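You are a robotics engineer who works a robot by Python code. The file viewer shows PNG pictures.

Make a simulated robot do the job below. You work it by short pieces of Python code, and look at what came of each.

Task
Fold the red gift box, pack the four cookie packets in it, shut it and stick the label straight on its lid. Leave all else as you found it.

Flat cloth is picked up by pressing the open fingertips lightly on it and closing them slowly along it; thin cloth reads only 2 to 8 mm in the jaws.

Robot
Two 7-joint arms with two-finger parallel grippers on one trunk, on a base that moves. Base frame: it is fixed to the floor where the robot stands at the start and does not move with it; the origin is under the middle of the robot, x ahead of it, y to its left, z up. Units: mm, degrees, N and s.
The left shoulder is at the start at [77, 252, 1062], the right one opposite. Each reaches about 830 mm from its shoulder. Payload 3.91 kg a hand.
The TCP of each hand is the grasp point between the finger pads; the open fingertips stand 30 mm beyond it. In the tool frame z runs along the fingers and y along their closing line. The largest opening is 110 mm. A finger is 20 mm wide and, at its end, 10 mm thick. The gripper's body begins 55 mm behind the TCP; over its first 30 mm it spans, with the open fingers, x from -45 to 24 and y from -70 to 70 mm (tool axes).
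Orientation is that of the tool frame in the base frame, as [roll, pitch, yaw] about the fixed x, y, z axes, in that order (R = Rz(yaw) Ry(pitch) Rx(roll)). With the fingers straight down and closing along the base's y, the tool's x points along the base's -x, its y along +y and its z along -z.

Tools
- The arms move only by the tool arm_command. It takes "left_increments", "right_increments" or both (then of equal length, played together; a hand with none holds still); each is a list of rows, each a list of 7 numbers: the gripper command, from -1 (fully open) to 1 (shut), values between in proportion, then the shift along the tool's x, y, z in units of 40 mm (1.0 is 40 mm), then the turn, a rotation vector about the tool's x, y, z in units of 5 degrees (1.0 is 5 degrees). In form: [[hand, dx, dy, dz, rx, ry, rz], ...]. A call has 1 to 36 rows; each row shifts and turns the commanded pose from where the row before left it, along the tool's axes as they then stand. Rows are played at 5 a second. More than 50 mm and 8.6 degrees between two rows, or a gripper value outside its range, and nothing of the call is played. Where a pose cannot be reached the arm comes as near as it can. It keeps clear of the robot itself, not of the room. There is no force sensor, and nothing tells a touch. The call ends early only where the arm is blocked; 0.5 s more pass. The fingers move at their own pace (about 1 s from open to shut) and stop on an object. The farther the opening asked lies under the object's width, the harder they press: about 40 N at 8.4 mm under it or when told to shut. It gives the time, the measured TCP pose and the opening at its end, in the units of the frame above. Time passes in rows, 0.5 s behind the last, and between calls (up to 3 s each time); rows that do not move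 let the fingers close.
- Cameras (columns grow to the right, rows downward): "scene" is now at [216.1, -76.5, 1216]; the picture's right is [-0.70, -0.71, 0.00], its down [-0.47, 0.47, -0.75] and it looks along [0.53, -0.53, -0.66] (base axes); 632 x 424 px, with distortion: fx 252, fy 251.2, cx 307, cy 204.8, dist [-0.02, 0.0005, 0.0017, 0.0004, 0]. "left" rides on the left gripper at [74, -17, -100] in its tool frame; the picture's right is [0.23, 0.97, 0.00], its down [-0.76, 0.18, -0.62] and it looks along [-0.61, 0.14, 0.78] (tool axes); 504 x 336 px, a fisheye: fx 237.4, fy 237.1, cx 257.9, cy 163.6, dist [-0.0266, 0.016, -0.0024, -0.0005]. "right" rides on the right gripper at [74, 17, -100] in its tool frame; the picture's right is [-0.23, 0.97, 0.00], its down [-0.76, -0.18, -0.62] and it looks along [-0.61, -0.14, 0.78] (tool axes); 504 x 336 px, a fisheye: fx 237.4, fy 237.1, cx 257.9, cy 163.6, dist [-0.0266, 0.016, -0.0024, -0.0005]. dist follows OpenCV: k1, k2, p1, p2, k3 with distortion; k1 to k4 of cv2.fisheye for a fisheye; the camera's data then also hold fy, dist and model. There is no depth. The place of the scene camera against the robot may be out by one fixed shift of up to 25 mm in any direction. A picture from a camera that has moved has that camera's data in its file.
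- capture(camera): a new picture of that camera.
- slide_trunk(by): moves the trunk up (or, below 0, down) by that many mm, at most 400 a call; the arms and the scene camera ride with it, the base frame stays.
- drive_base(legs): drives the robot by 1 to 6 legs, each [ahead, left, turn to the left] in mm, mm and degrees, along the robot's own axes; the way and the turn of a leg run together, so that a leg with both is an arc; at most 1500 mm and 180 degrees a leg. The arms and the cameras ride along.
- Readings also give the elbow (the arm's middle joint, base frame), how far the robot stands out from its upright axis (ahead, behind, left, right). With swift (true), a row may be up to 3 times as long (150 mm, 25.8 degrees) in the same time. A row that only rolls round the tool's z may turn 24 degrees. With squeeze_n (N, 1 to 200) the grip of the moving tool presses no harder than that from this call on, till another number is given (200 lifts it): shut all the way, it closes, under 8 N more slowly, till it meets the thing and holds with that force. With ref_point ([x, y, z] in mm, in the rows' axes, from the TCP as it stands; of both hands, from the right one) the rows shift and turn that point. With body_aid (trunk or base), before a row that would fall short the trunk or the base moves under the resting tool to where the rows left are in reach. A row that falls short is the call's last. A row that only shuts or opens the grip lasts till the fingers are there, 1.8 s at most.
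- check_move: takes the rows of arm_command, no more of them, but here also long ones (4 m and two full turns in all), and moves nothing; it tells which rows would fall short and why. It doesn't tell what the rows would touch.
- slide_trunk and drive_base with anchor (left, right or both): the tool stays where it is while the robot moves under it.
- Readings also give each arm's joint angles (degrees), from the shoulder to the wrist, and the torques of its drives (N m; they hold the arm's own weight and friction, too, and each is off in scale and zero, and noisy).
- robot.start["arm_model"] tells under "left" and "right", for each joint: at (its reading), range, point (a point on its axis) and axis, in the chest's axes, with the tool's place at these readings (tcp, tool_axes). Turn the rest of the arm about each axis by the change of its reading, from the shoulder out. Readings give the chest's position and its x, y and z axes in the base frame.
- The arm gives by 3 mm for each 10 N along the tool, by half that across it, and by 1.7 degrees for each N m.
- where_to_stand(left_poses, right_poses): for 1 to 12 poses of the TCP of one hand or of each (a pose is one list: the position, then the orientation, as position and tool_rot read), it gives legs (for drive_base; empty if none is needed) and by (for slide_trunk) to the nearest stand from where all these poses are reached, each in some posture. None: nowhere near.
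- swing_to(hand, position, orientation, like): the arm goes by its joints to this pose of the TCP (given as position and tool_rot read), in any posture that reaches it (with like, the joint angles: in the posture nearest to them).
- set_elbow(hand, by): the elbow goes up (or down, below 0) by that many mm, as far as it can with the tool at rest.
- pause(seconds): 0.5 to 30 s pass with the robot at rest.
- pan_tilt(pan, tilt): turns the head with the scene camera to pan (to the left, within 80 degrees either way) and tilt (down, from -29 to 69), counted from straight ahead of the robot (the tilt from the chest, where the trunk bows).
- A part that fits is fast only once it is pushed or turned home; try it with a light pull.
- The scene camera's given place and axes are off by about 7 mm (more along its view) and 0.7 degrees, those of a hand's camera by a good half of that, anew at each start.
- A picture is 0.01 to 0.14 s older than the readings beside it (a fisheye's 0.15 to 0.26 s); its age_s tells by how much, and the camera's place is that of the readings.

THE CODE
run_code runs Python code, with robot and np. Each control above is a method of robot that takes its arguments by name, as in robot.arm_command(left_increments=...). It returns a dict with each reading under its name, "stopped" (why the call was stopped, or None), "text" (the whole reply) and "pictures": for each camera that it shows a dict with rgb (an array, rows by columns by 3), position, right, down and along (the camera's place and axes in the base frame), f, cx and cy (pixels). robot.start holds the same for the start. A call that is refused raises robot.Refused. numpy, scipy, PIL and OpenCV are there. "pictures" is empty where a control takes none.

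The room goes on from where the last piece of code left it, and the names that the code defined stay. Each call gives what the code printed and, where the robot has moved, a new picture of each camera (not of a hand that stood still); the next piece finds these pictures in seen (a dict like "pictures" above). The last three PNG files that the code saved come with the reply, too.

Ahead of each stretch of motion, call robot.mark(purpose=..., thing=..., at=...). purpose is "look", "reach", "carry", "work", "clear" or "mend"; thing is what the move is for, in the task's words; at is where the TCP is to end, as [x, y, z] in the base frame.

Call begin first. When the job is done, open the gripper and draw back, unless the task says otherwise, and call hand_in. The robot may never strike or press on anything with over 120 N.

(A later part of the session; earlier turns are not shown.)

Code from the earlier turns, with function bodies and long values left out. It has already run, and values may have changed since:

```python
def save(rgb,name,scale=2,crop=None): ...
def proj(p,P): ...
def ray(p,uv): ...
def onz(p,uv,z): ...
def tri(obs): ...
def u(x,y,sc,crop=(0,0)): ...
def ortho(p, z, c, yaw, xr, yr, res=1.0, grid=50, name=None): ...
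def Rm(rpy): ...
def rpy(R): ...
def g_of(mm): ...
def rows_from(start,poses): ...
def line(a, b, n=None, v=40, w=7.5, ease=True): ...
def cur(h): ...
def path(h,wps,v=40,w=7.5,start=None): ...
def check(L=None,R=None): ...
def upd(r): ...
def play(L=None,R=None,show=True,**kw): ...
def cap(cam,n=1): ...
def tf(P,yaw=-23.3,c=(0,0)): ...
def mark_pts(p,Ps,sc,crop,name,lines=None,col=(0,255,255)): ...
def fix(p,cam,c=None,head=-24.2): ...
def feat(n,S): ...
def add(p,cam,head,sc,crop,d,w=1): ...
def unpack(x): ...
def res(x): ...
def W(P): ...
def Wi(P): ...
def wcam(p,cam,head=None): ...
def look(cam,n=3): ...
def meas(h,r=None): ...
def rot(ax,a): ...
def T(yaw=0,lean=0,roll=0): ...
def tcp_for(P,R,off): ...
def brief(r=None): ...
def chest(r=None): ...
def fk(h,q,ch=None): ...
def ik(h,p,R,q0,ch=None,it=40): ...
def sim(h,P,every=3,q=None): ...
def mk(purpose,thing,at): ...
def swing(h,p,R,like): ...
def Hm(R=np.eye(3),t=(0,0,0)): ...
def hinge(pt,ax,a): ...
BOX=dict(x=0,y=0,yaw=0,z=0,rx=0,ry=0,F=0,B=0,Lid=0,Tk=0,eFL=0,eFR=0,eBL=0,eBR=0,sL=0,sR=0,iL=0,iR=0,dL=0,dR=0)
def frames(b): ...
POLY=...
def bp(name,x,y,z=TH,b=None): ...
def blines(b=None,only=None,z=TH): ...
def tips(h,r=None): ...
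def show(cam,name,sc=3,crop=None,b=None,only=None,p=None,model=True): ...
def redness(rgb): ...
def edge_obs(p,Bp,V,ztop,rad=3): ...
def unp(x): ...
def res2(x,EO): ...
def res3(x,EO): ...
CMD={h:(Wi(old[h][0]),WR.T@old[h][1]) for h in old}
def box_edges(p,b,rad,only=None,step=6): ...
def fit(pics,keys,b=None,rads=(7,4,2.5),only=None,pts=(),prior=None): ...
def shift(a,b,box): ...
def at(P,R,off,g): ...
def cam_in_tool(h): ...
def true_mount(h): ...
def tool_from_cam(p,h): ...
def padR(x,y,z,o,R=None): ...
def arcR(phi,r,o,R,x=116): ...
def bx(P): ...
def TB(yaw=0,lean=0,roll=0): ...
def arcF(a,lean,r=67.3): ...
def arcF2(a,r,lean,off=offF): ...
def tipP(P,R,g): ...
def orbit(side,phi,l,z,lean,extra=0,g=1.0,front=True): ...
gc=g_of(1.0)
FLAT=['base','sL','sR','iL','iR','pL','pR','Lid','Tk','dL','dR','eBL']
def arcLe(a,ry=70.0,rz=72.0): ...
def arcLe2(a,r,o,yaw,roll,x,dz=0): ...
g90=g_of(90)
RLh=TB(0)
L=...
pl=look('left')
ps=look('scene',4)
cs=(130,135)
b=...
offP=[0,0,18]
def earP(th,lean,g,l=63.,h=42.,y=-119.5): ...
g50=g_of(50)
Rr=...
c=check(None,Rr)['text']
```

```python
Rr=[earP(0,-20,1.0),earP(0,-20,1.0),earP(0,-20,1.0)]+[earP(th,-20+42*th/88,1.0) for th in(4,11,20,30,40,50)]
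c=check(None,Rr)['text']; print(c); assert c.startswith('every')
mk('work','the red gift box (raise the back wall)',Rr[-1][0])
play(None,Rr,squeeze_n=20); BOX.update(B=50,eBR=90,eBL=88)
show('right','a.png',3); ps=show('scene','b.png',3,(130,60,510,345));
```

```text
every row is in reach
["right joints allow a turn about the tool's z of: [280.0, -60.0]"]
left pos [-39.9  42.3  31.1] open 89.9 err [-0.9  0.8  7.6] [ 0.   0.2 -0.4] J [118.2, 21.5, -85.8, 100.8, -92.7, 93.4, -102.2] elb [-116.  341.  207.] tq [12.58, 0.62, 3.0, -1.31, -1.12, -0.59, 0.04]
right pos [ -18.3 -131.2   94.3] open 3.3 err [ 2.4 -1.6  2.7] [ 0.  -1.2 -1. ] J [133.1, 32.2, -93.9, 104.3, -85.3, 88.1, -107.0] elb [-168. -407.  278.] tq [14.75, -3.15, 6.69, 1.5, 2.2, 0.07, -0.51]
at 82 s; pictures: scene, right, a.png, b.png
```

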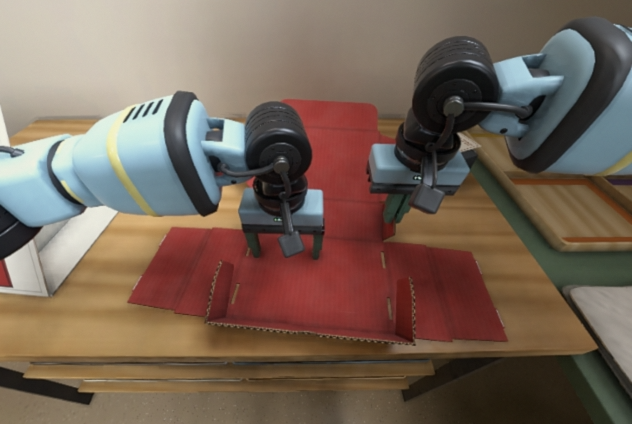

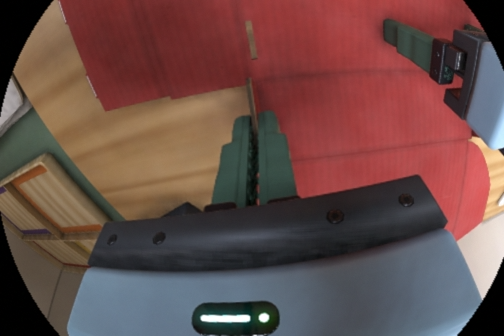

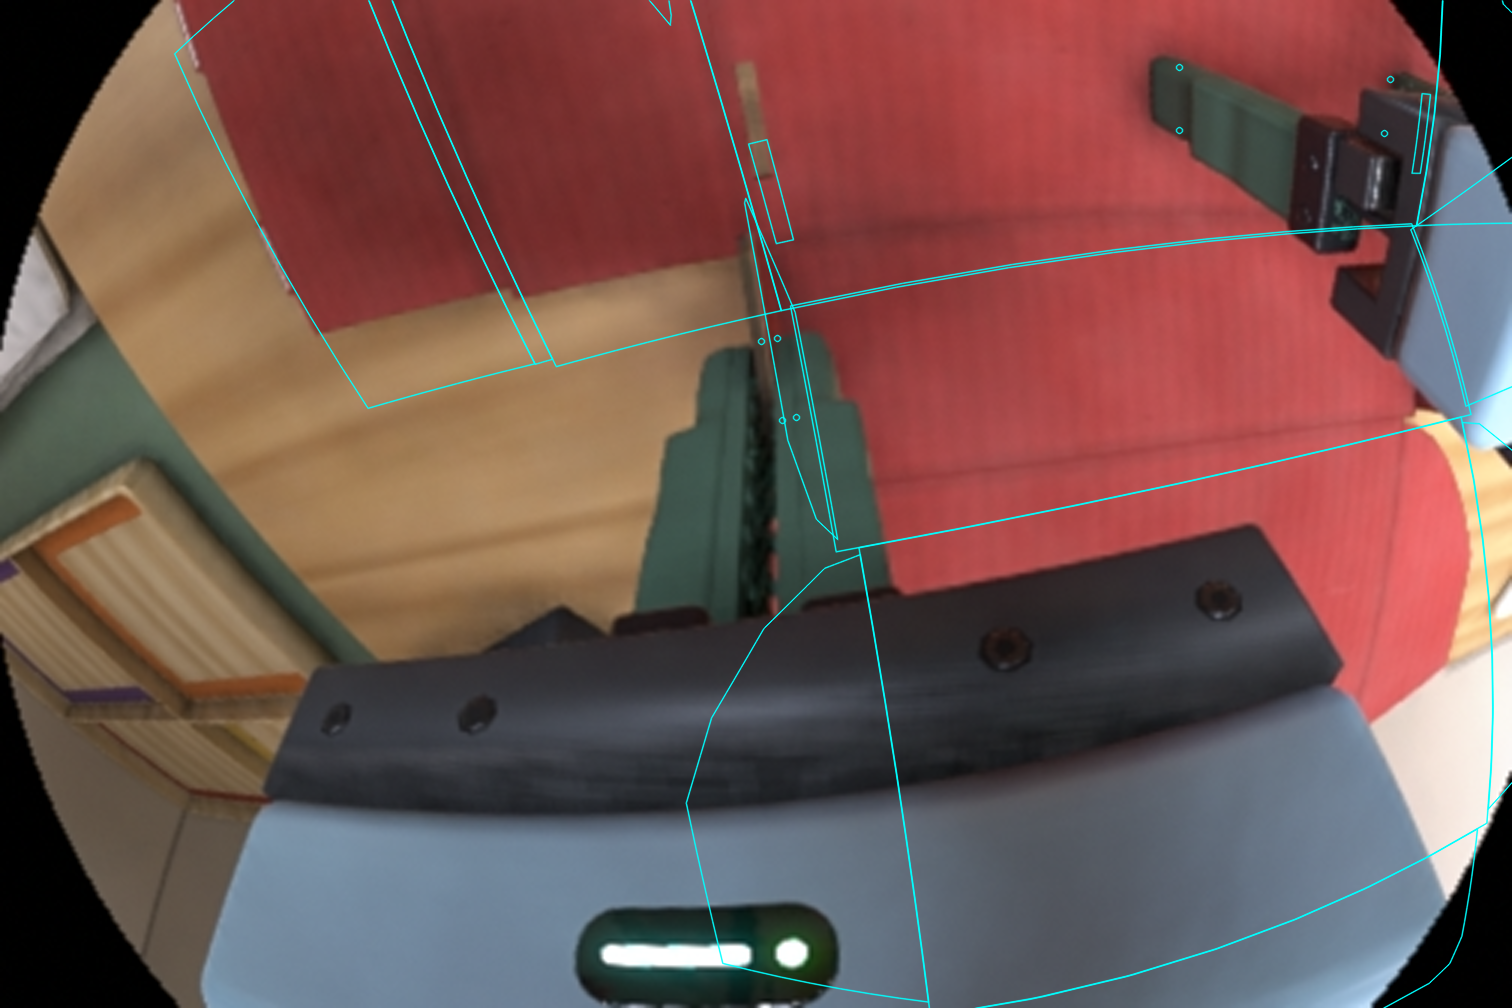

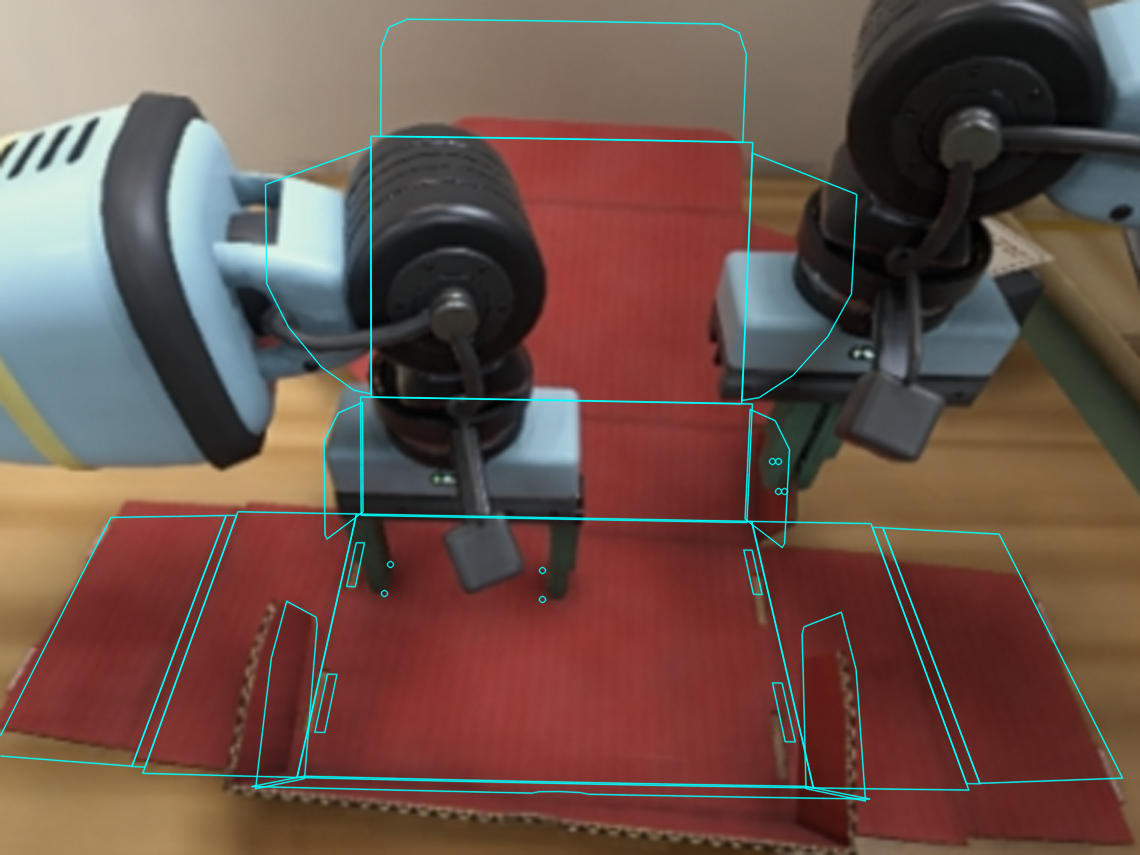

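```python
SIDE=['base','sL','sR','iL','iR','pL','pR']
b=fit([ps],['x','y','yaw'],b=dict(BOX,x=-80,y=-4,yaw=-6.5),only=SIDE,rads=(10,7,4,2.5)); BOX.update(x=b['x'],y=b['y'],yaw=b['yaw'])
pr=look('right'); cs=(130,60)
b=fit([ps],['B','Lid'],b=dict(BOX,B=35,Lid=-3),only=['Lid','Tk','dR'],rads=(0,7,4),pts=[(ps,'Tk',(377.7,92),np.array(u(462,118,3,cs))),(pr,'B',(154,120),np.array(u(1415,418,3))),(ps,'Lid',(310,-40),np.array(u(655,207,3,cs)))])
BOX.update(B=b['B'],Lid=b['Lid'])
show('right','a.png',3,p=pr); show('scene','b.png',3,(120,60,520,350),p=ps);
p,R=meas('right'); q=np.linalg.inv(frames(BOX)['eBR'])@np.r_[p+R@offP,1]; print('pinch point on ear: h,l',q[0]-80,-q[1]-120,q[2])
```

```text
{'x': (-84.1, 0.2), 'y': (-5.0, 0.1), 'yaw': (-6.4, 0.0)} [188] rms 1.60
{'B': (30.6, 0.4), 'Lid': (-2.9, 0.6)} [42] rms 1.08
pinch point on ear: h,l 39.24976324479222 64.29451589772509 3.0845029122636944
at 82 s; pictures: a.png, b.png
```

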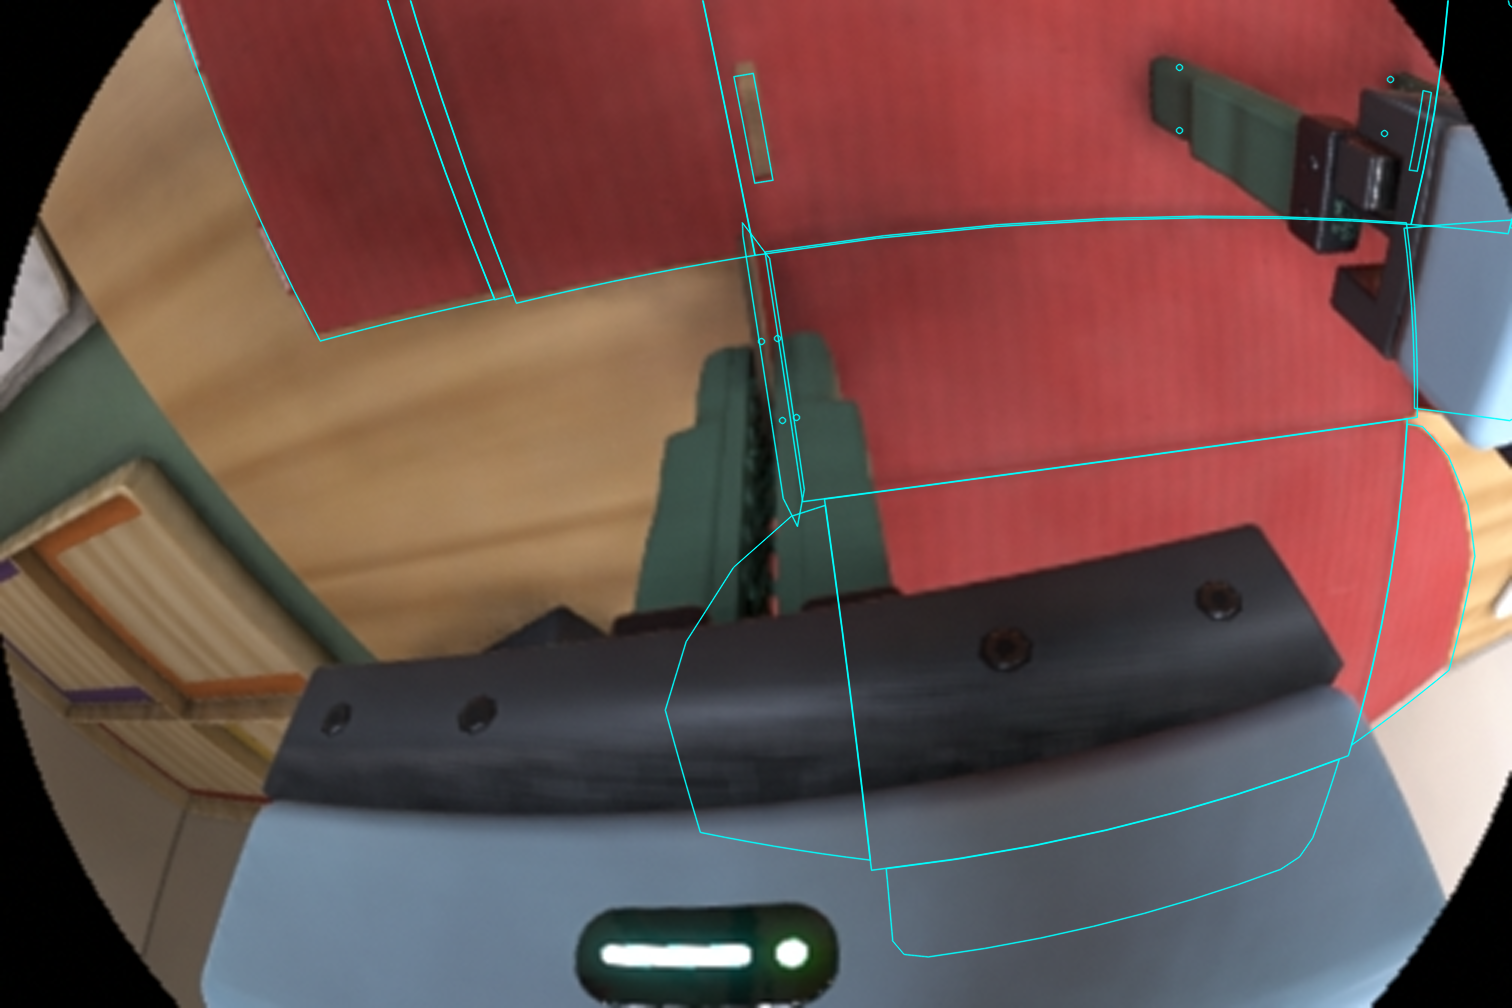

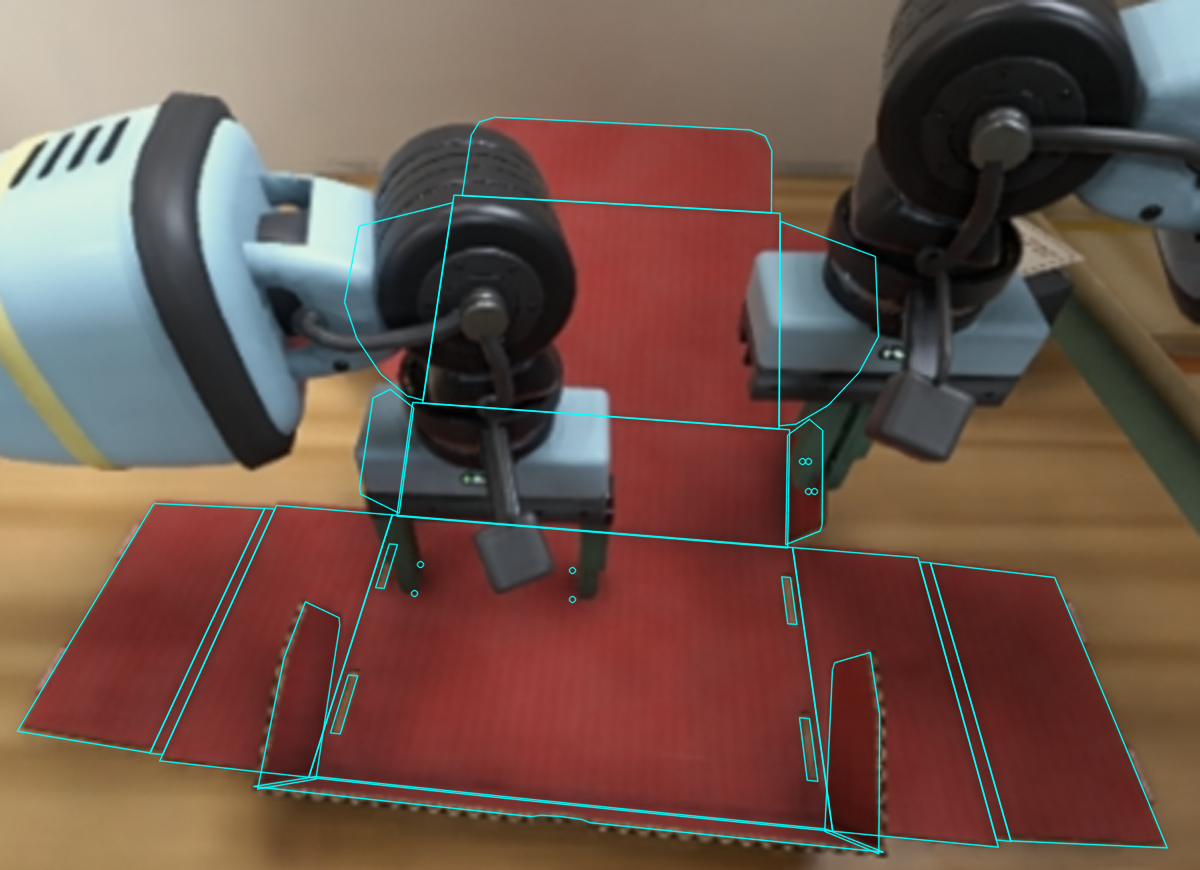

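```python
import inspect
print(BOX)
brief()
```

```text
{'x': np.float64(-84.08856423614284), 'y': np.float64(-4.959006033191348), 'yaw': np.float64(-6.396413077001996), 'z': 0, 'rx': 0, 'ry': 0, 'F': np.float64(67.12361537802244), 'B': np.float64(30.62993716221312), 'Lid': np.float64(-2.865126309974023), 'Tk': 0, 'eFL': np.float64(87.91924554941473), 'eFR': np.float64(85.29090726540096), 'eBL': 88, 'eBR': 90, 'sL': 0, 'sR': 0, 'iL': 0, 'iR': 0, 'dL': 0, 'dR': 0}
left pos [-39.9  42.3  31.1] open 89.9 err [-0.9  0.8  7.6] [ 0.   0.2 -0.4] J [118.2, 21.5, -85.8, 100.8, -92.7, 93.4, -102.2] elb [-116.  341.  207.] tq [12.58, 0.62, 3.0, -1.31, -1.12, -0.59, 0.04]
right pos [ -18.3 -131.2   94.3] open 3.3 err [ 2.4 -1.6  2.7] [ 0.  -1.2 -1. ] J [133.1, 32.2, -93.9, 104.3, -85.3, 88.1, -107.0] elb [-168. -407.  278.] tq [14.75, -3.15, 6.69, 1.5, 2.2, 0.07, -0.51]
at 82 s; pictures: none, as the robot has not moved
```

```python
ps=show('scene','s.png',sc=2); pl=show('left','l.png',sc=2); pr=show('right','r.png',sc=2)
print(POLY)
```

```text
{'base': [(-80, -123), (-80, 123), (80, 123), (80, -123)], 'F': [(-80, -120), (-152.6, -120), (-152.6, -11), (-144.5, -8), (-141.5, 0), (-144.5, 8), (-152.6, 11), (-152.6, 120), (-80, 120)], 'B': [(80, -120), (154, -120), (154, 120), (80, 120)], 'Lid': [(154, -113.5), (310, -113.5), (310, 113.5), (154, 113.5)], 'Tk': [(310, -107.6), (361, -107.6), (373, -103), (377.7, -92), (377.7, 92), (373, 103), (361, 107.6), (310, 107.6)], 'eBL': [(82, 120), (82, 192), (85, 195.3), (134.6, 195.4), (147.6, 169.8), (150.6, 120)], 'eFL': [(-82, 120), (-82, 192), (-85, 195.3), (-134.6, 195.4), (-147.6, 169.8), (-150.6, 120)], 'sL': [(-80, 123), (-80, 197.5), (80, 197.5), (80, 123)], 'pL': [(-77, 197.5), (-77, 204), (77, 204), (77, 197.5)], 'iL': [(-76.8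, 204), (-73.6, 275.4), (73.6, 275.4), (76.8, 204)], 'dL': [(156, 113.5), (158, 124), (172, 144), (196, 164), (222, 177), (281, 177), (303.8, 113.5)], 'eBR': [(82, -120), (82, -192), (85, -195.3), (134.6, -195.4), (147.6, -169.8), (150.6, -120)], 'eFR': [(-82, -120), (-82, -192), (-85, -195.3), (-134.6, -195.4), (-147.6, -169.8), (-150.6, -120)], 'sR': [(-80, -123), (-80, -197.5), (80, -197.5), (80, -123)], 'pR': [(-77, -197.5), (-77, -204), (77, -204), (77, -197.5)], 'iR': [(-76.8, -204), (-73.6, -275.4), (73.6, -275.4), (76.8, -204)], 'dR': [(156, -113.5), (158, -124), (172, -144), (196, -164), (222, -177), (281, -177), (303.8, -113.5)]}
at 82 s; pictures: s.png, l.png, r.png
```

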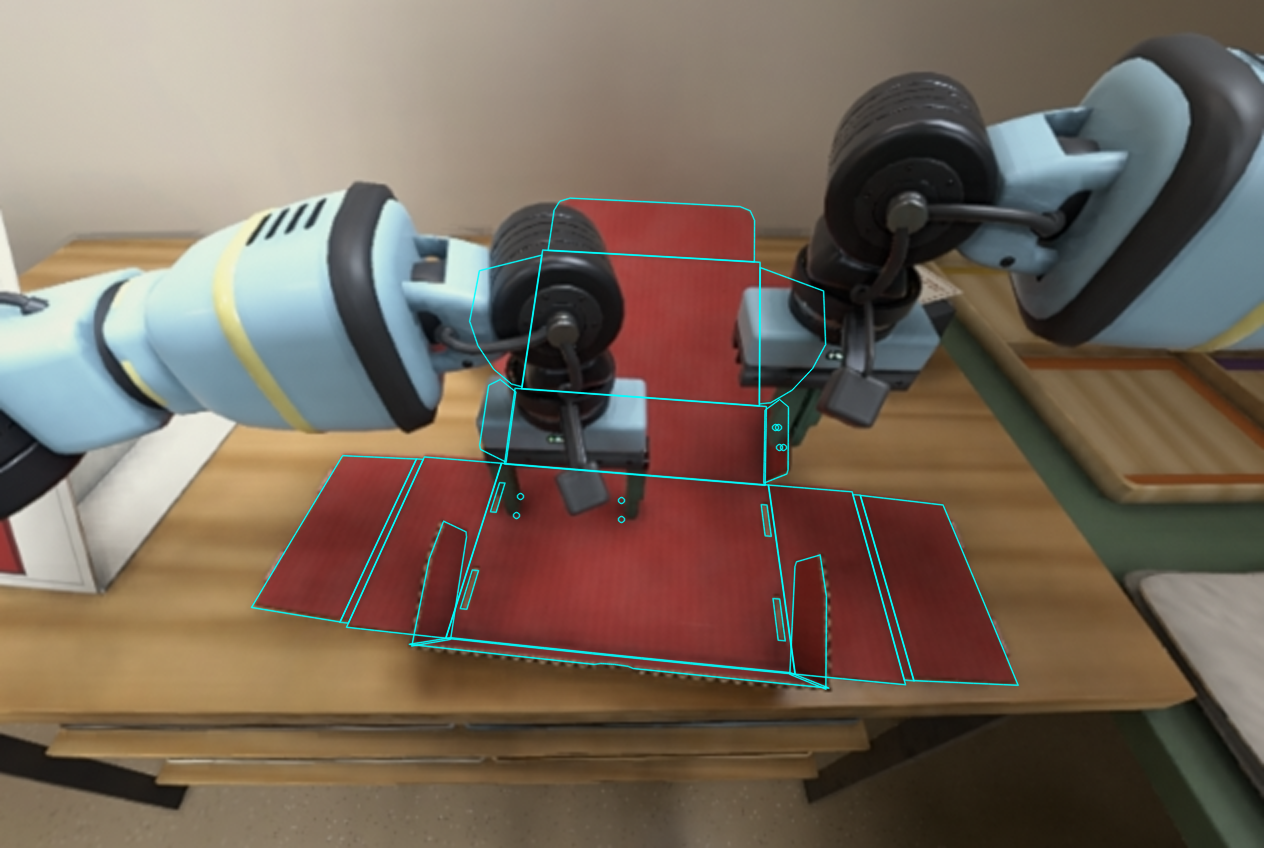

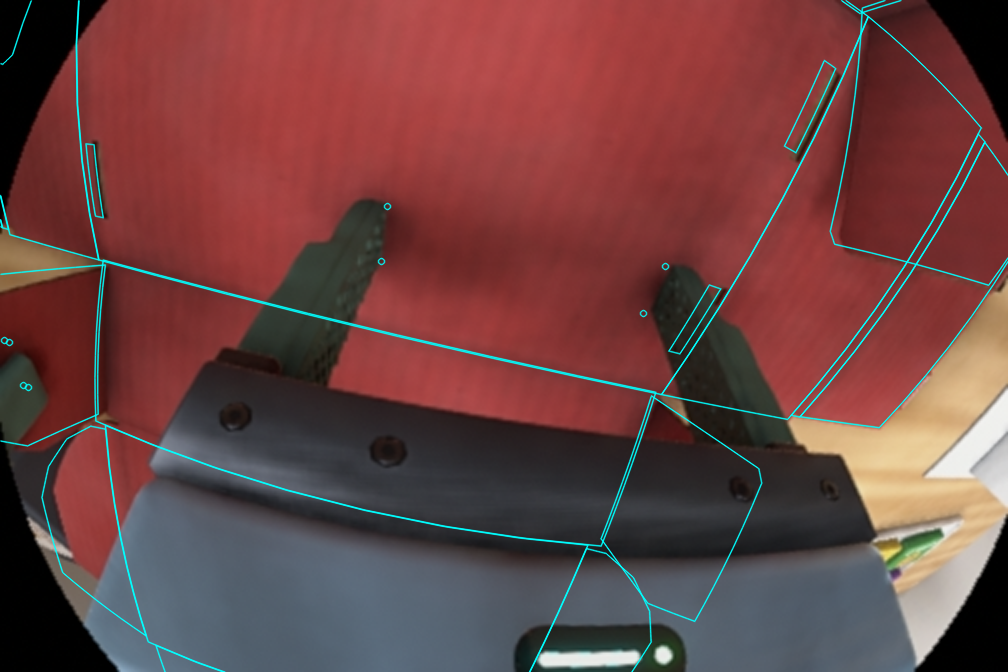

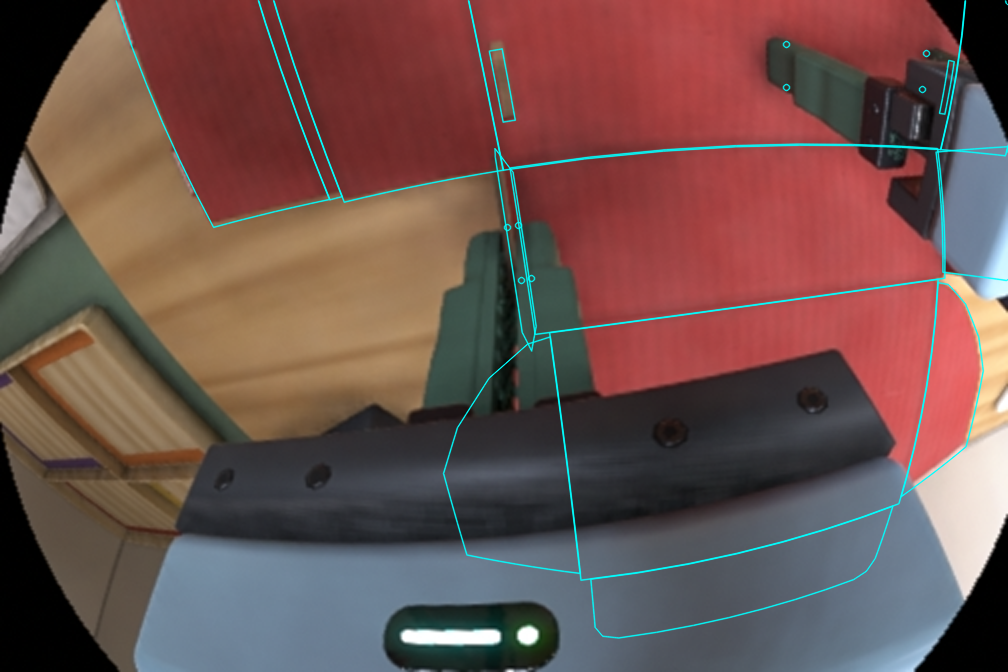

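```python
pL,RL,gL=cur('left')
L=[(pL+[0,0,-3.5],RL,gL),(pL+[0,0,-7],RL,gL)]
R=[cur('right')]+[earP(th,ln,1.0,l=64*k,h=39*k,y=-118.5) for th,ln,k in [(33,6,1),(38,11,.995),(43,16,.99),(48,21,.985),(53,26,.98),(58,30,.975),(62,32,.97)]]
print(check(L,R)['text'])
print([np.round(r[0],1) for r in R])
```

```text
every row is in reach
[array([ -20.7, -129.5,   91.6]), array([ -21.8, -131.2,   93.8]), array([ -29.8, -130.3,   92.7]), array([ -37.6, -129.4,   91. ]), array([ -45.2, -128.6,   88.5]), array([ -52.6, -127.7,   85.4]), array([ -59.3, -127. ,   81.9]), array([ -64.1, -126.4,   78.8])]
at 82 s; pictures: scene
```

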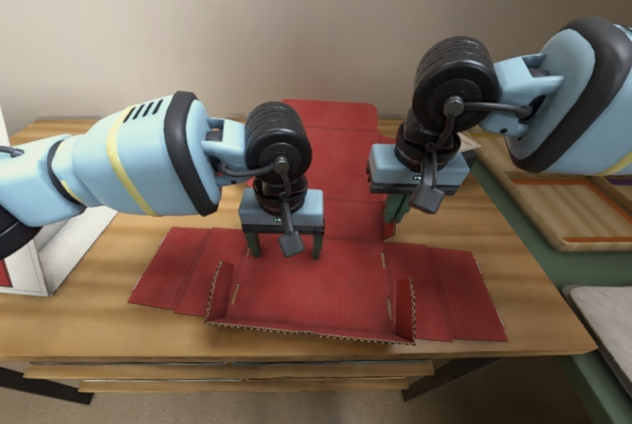

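```python
mk('work','red gift box: back wall',R[-1][0])
r=play(L,R)
ps=look('scene'); pr=look('right'); pl=look('left')
b=dict(BOX); b['B']=60
b=fit([ps],['x','y','yaw'],b=b,only=FLAT+['F'] if 'F' not in FLAT else FLAT)
show('scene','s.png',sc=2,p=ps,b=b); show('right','r.png',sc=2,p=pr,b=b); show('left','l.png',sc=2,p=pl,b=b)
print(FLAT,SIDE)
```

```text
["left joints allow a turn about the tool's z of: [70.0, -280.0]", "right joints allow a turn about the tool's z of: [260.0, -100.0]"]
left pos [-40.   42.3  31. ] open 89.9 err [-1.1  0.9 14.5] [ 0.1 -0.  -0.5] J [117.4, 21.4, -86.3, 100.5, -93.4, 92.8, -102.4] elb [-117.  341.  206.] tq [7.23, 0.45, -1.16, -1.75, -1.14, -1.08, 0.13]
right pos [ -65.  -125.2   81.2] open 2.4 err [-0.9  1.2  2.4] [ 0.1 -0.8 -0.2] J [134.2, 34.3, -100.6, 131.2, -116.7, 87.4, -76.1] elb [-177. -417.  287.] tq [12.11, -1.39, 5.29, 0.12, 1.01, -0.28, -0.13]
{'x': (-85.3, 0.2), 'y': (-4.7, 0.2), 'yaw': (-6.6, 0.1)} [239] rms 1.39
['base', 'sL', 'sR', 'iL', 'iR', 'pL', 'pR', 'Lid', 'Tk', 'dL', 'dR', 'eBL'] ['base', 'sL', 'sR', 'iL', 'iR', 'pL', 'pR']
at 84 s; pictures: scene, right, s.png, r.png, l.png
```

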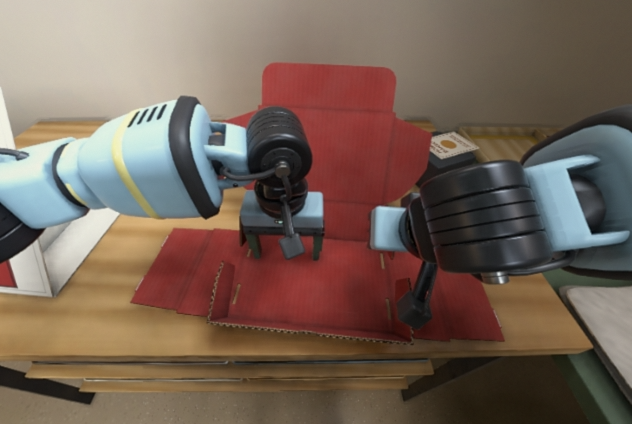

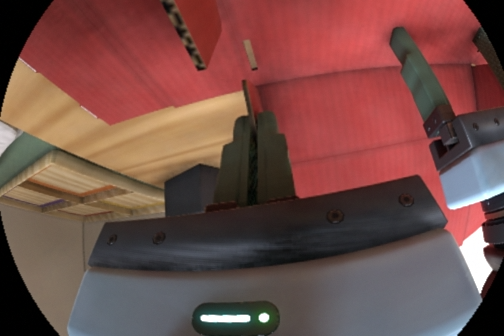

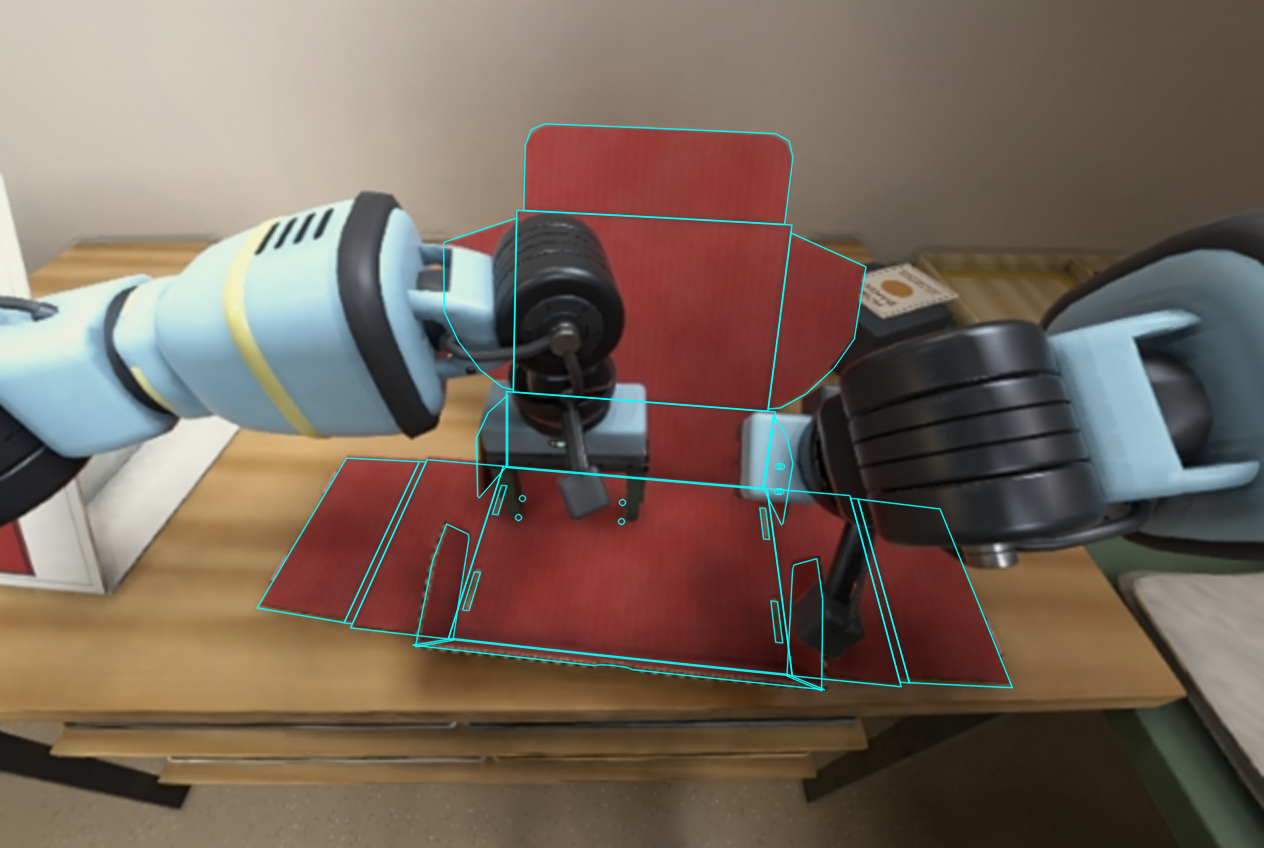

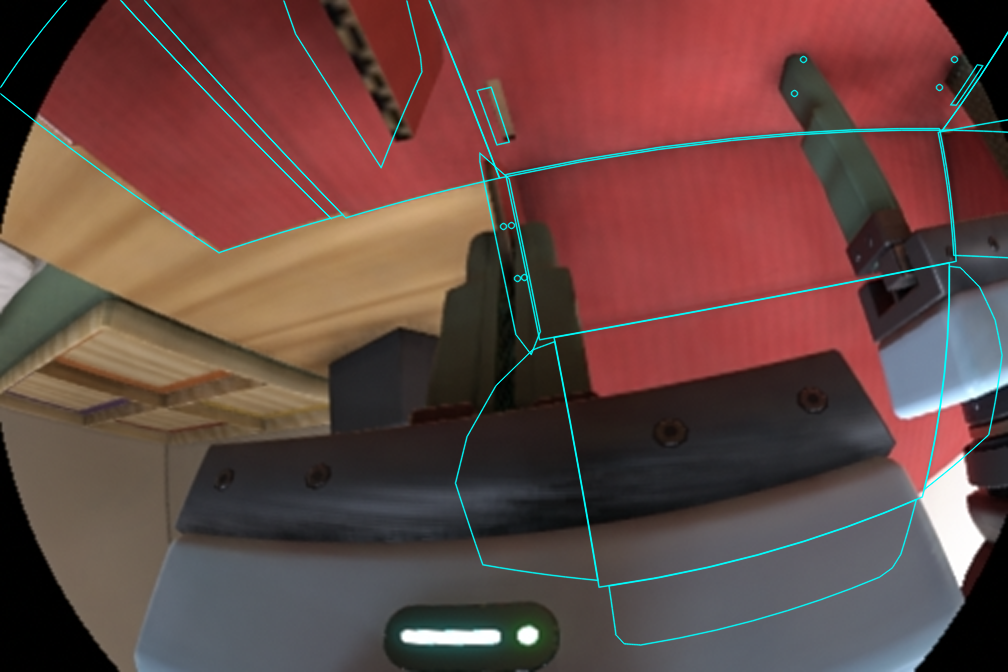

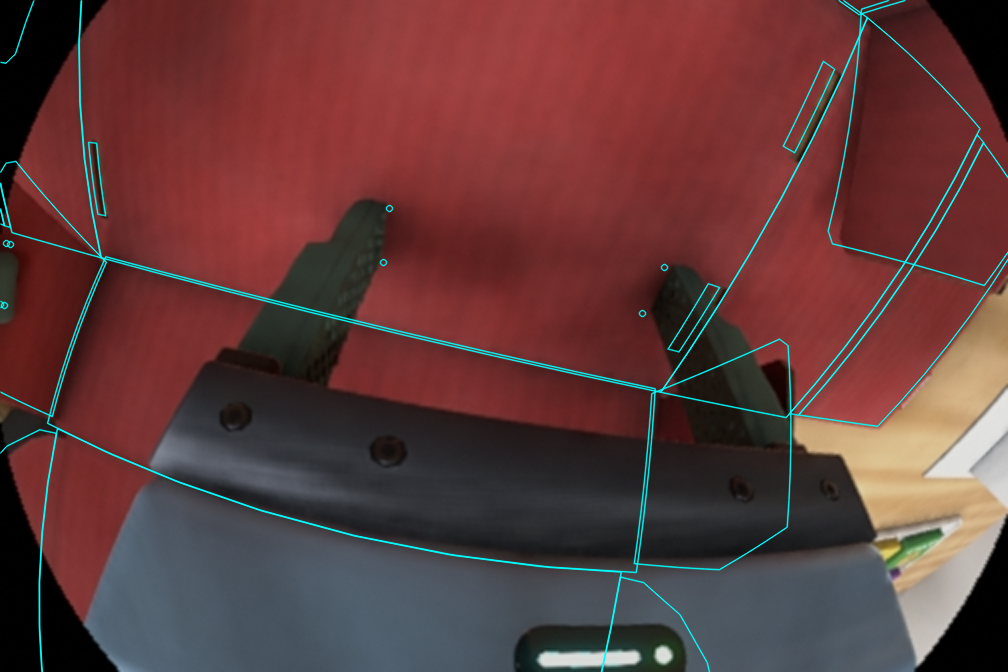

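```python
b=fit([ps,pr],['x','y','yaw','B','Lid'],b=b,only=FLAT+['B'],rads=(4,2.5))
def tobox(P,b=None):
    b=b or BOX; return rot('z',-b['yaw'])@(np.array(P,float)-[b['x'],b['y'],0])
p,Rr=meas('right'); pin=tobox(p+Rr@np.array(offP),b); print('pinch',pin, 'r',np.hypot(pin[0]-80,pin[2]-1),'ang',np.degrees(np.arctan2(pin[2]-1,pin[0]-80)))
BOX.update(b)
for th,ln in [(62,32),(75,30),(88,28),(88,24),(88,20)]:
    p,Rr,_=earP(th,ln,1,l=62.5,h=38,y=-118.5)
    print(th,ln,'cam',np.round(tobox(p+Rr@np.array([74,17,-100]))),'body',np.round(tobox(p+Rr@np.array([24,0,-55]))),np.round(tobox(p+Rr@np.array([24,0,-85]))),'tip',np.round(tobox(p+Rr@np.array([10,0,30]))))
M=frames(BOX); print([np.round(tobox((M['eFR']@np.array([x,y,1,1]))[:3])) for x,y in POLY['eFR']])
```

```text
{'x': (-85.2, 0.2), 'y': (-4.2, 0.2), 'yaw': (-6.7, 0.0), 'B': (59.4, 1.1), 'Lid': (-2.6, 1.4)} [234, 42] rms 1.30
pinch [  44.03 -117.78   66.07] r 74.34843291922701 ang 118.93111488875843
62 32 cam [ -83. -102.  125.] body [ -16. -118.  113.] [ -32. -118.  139.] tip [  41. -118.   48.]
75 30 cam [ -94. -101.  119.] body [ -28. -118.  105.] [ -43. -118.  131.] tip [  27. -118.   38.]
88 28 cam [-102. -102.  111.] body [ -37. -118.   94.] [ -51. -119.  121.] tip [  16. -118.   26.]
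88 24 cam [ -97. -101.  119.] body [ -33. -118.   98.] [ -45. -118.  125.] tip [  15. -118.   26.]
88 20 cam [ -91. -102.  127.] body [ -29. -118.  102.] [ -39. -119.  130.] tip [  14. -118.   26.]
[array([ -81., -120.,    3.]), array([ -15., -126.,   31.]), array([ -13., -126.,   35.]), array([ -32., -126.,   81.]), array([ -61., -124.,   83.]), array([-107., -120.,   66.])]
at 84 s; pictures: none, as the robot has not moved
```

```python
import time
c0=cur('left')
wl=[tipP([37,51,10],TB(4),g_of(90))+({'n':1},),
    tipP([18,55,48],TB(10),g_of(76))+({'n':2},),
    tipP([-5,68,88],TB(26),g_of(60))+({'n':2},),
    tipP([-22,95,104],TB(56),g_of(48))+({'n':4},),
    tipP([-29,117,101],TB(80),g_of(42))+({'n':3},),
    tipP([-29,122,90],TB(90),g_of(42))+({'n':2},)]
L=[c0]*3+path('left',wl)
R=[earP(th,ln,1.0,l=64.4*k,h=38*k,y=-118.) for th,ln,k in [(67,31,.97),(72,30,.97),(77,29,.97),(78,29,.975),(80,28,.98),(83,27,.985),(86,26,.985),(88,26,.985),(89.5,26,.985)]]
print(check(L,R)['text'])
print([np.round(r[0],1) for r in R]); print([np.round(r[0],0) for r in L])
```

```text
every row is in reach
[array([ -71.6, -124.6,   74.8]), array([ -76.3, -124. ,   70.9]), array([ -80.5, -123.5,   66.7]), array([ -81.6, -123.4,   66. ]), array([ -83.3, -123.2,   64.5]), array([ -85.7, -122.9,   61.9]), array([ -87.7, -122.7,   58.9]), array([ -89.1, -122.5,   56.8]), array([ -90.1, -122.4,   55.2])]
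[array([-39.,  41.,  16.]), array([-39.,  41.,  16.]), array([-39.,  41.,  16.]), array([-43.,  42.,  40.]), array([-52.,  45.,  59.]), array([-61.,  48.,  78.]), array([-72.,  56.,  98.]), array([-82.,  64., 118.]), array([-86.,  71., 122.]), array([-89.,  78., 126.]), array([-93.,  86., 130.]), array([-96.,  93., 134.]), array([-97., 100., 133.]), array([-99., 108., 132.]), array([-100.,  115.,  131.]), array([-100.,  118.,  126.]), array([-100.,  120.,  120.])]
at 84 s; pictures: scene
```

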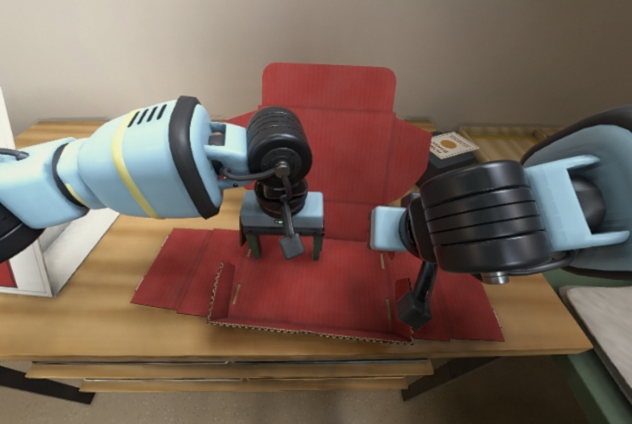

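```python
mk('work','red gift box: back wall',R[-1][0])
r=play(L,R)
ps=look('scene'); pr=look('right'); pl=look('left')
b=dict(BOX); b['B']=88; b['Lid']=-1
b=fit([ps],['x','y','yaw','Lid'],b=b,only=FLAT+['F'])
show('scene','s.png',sc=2,p=ps,b=b); show('right','r.png',sc=2,p=pr,b=b); show('left','l.png',sc=2,p=pl,b=b)
```

```text
["left joints allow a turn about the tool's z of: [160.0, -190.0]", "right joints allow a turn about the tool's z of: [260.0, -100.0]"]
left pos [-98.1 122.9 120.8] open 42.3 err [1.6 2.5 0.8] [0.  0.1 0.2] J [127.5, 36.5, -81.2, 119.1, -79.9, 98.4, -11.1] elb [-153.  419.  261.] tq [17.32, -0.58, 7.26, -0.98, -0.02, -0.23, -0.16]
right pos [ -90.3 -121.6   57.9] open 2.4 err [-0.2  0.8  2.7] [-0.2 -0.8 -0. ] J [132.7, 33.7, -101.0, 133.0, -112.6, 87.2, -73.9] elb [-170. -415.  280.] tq [12.23, -0.22, 4.63, -1.07, 0.16, -0.15, -0.06]
{'x': (-84.6, 0.2), 'y': (-5.1, 0.2), 'yaw': (-6.4, 0.1), 'Lid': (-3.3, 0.2)} [197] rms 1.88
at 88 s; pictures: scene, right, left, s.png, r.png, l.png
```

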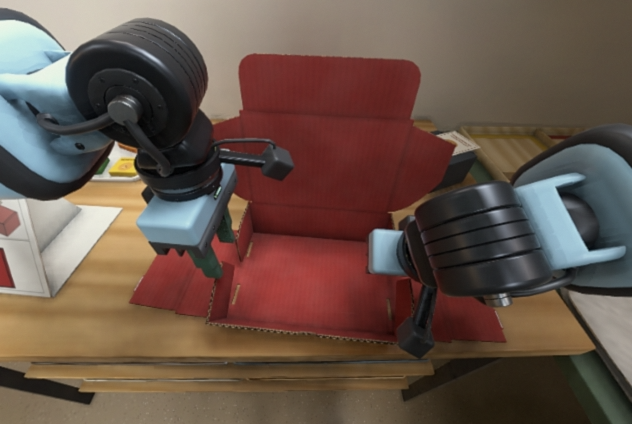

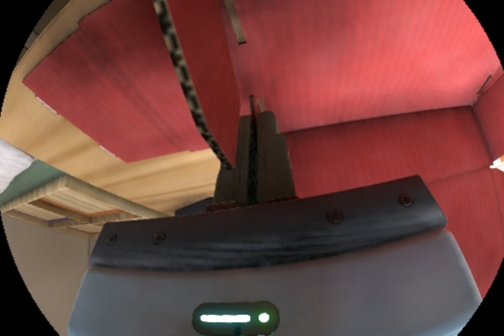

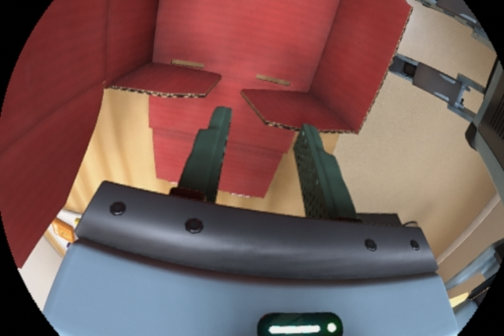

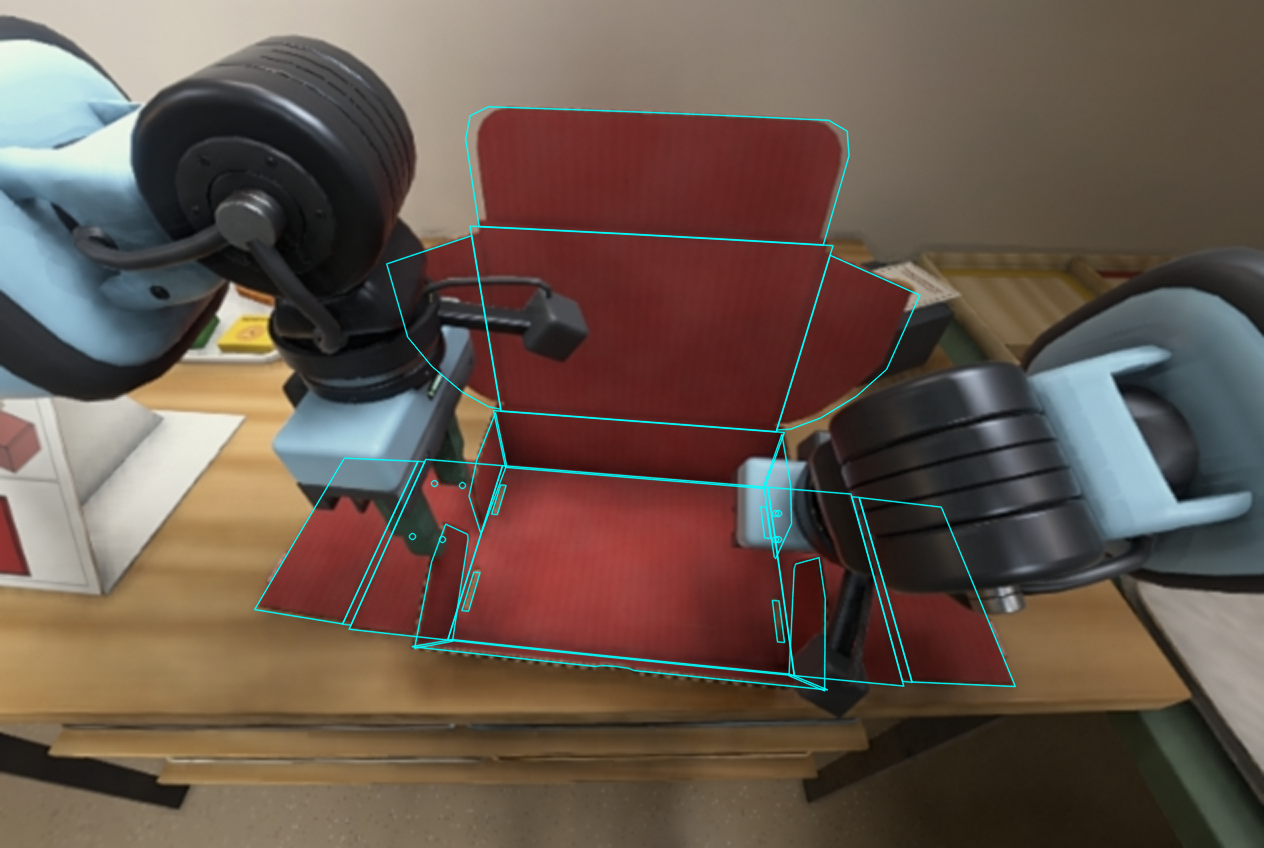

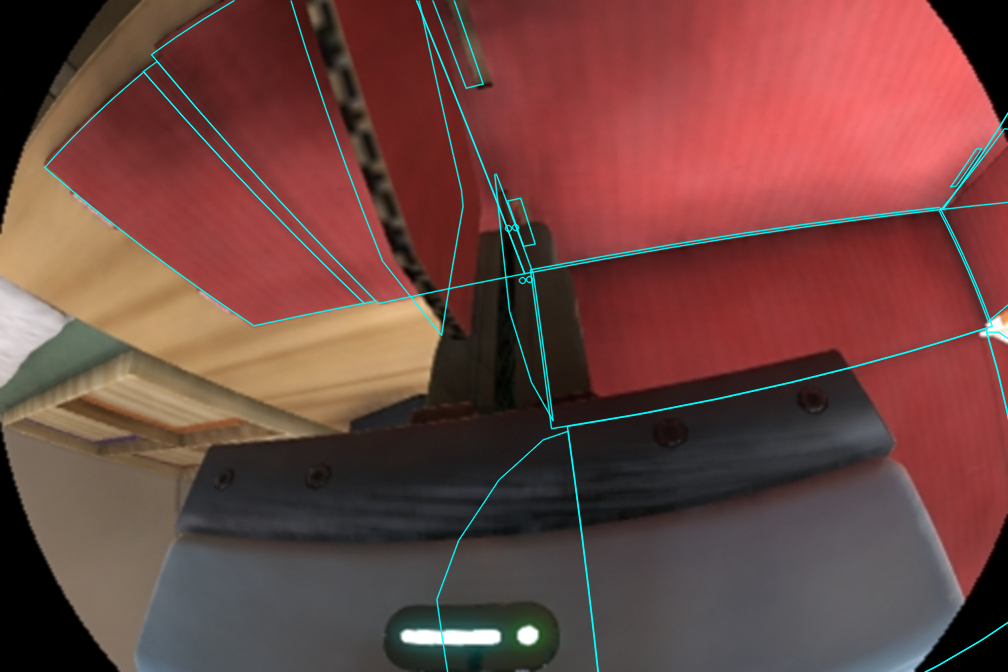

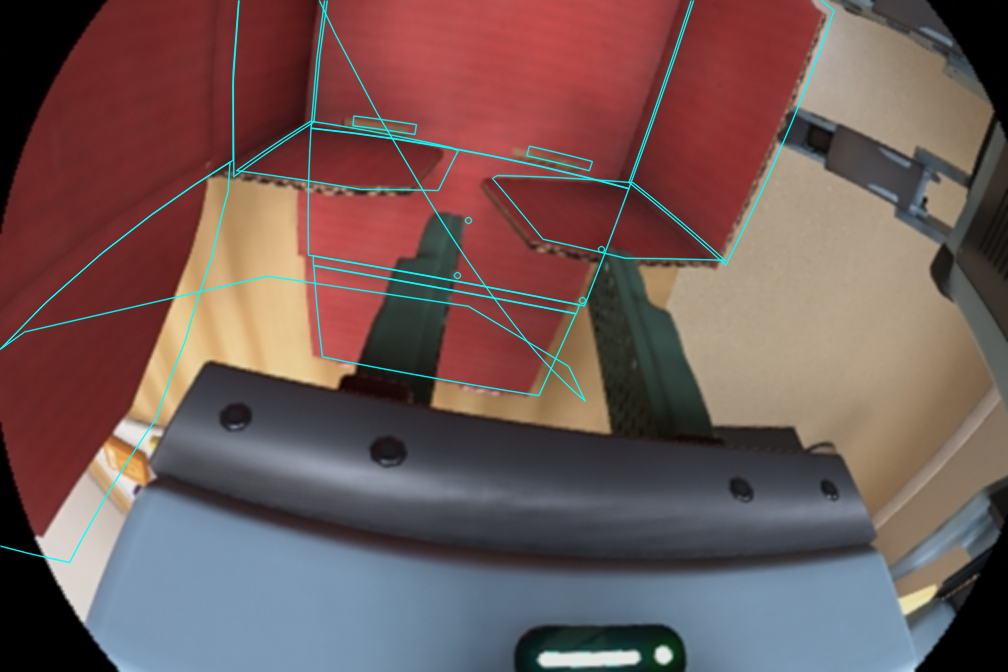

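```python
b=dict(BOX); b.update(B=86,Lid=-2,x=-81,y=-4)
bl=fit([pl],['x','y','yaw','F','B','eFL','eBL'],b=b,only=SIDE+['F','eFL','eBL'],rads=(6,4,2.5))
bs=fit([ps],['x','y','yaw','B','Lid','F'],b=dict(b,x=-84.6,y=-5.1,B=84),only=FLAT+['F'],rads=(6,4,2.5))
br=fit([pr],['x','y','yaw','eFR'],b=dict(b,x=-84.6,y=-5.1),only=SIDE+['eFR'],rads=(8,4,2.5))
show('left','l.png',sc=3,p=pl,b=bl,crop=(90,0,430,220),only=SIDE+['F','B','eFL','eBL']); show('scene','s.png',sc=3,p=ps,b=bs,crop=(100,40,530,370))
for bb in (bl,bs,br): print([np.round(tobox(t,bb),1) for t in tips('left')])
```

```text
{'x': (-80.9, 0.6), 'y': (-4.7, 0.3), 'yaw': (-7.1, 0.2), 'F': (66.8, 0.6), 'B': (77.8, 9.7), 'eFL': (86.2, 1.1), 'eBL': (92.7, 3.6)} [81] rms 0.99
{'x': (-87.3, 0.2), 'y': (-5.2, 0.2), 'yaw': (-6.5, 0.1), 'B': (78.5, 0.6), 'Lid': (8.0, 0.6), 'F': (72.4, 0.2)} [218] rms 1.51
{'x': (-85.0, 0.9), 'y': (-4.9, 0.2), 'yaw': (-6.7, 0.2), 'eFR': (83.7, 0.3)} [54] rms 0.82
[array([-11.9, 134.7,  90.8]), array([-54.2, 134.3,  90.8]), array([-11.7, 114.7,  90.8]), array([-54. , 114.3,  90.8])]
[array([ -4.2, 136.1,  90.8]), array([-46.5, 136.1,  90.8]), array([ -4.2, 116.1,  90.8]), array([-46.5, 116.1,  90.8])]
[array([ -6.8, 135.4,  90.8]), array([-49.1, 135.3,  90.8]), array([ -6.7, 115.4,  90.8]), array([-49. , 115.3,  90.8])]
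at 88 s; pictures: l.png, s.png
```

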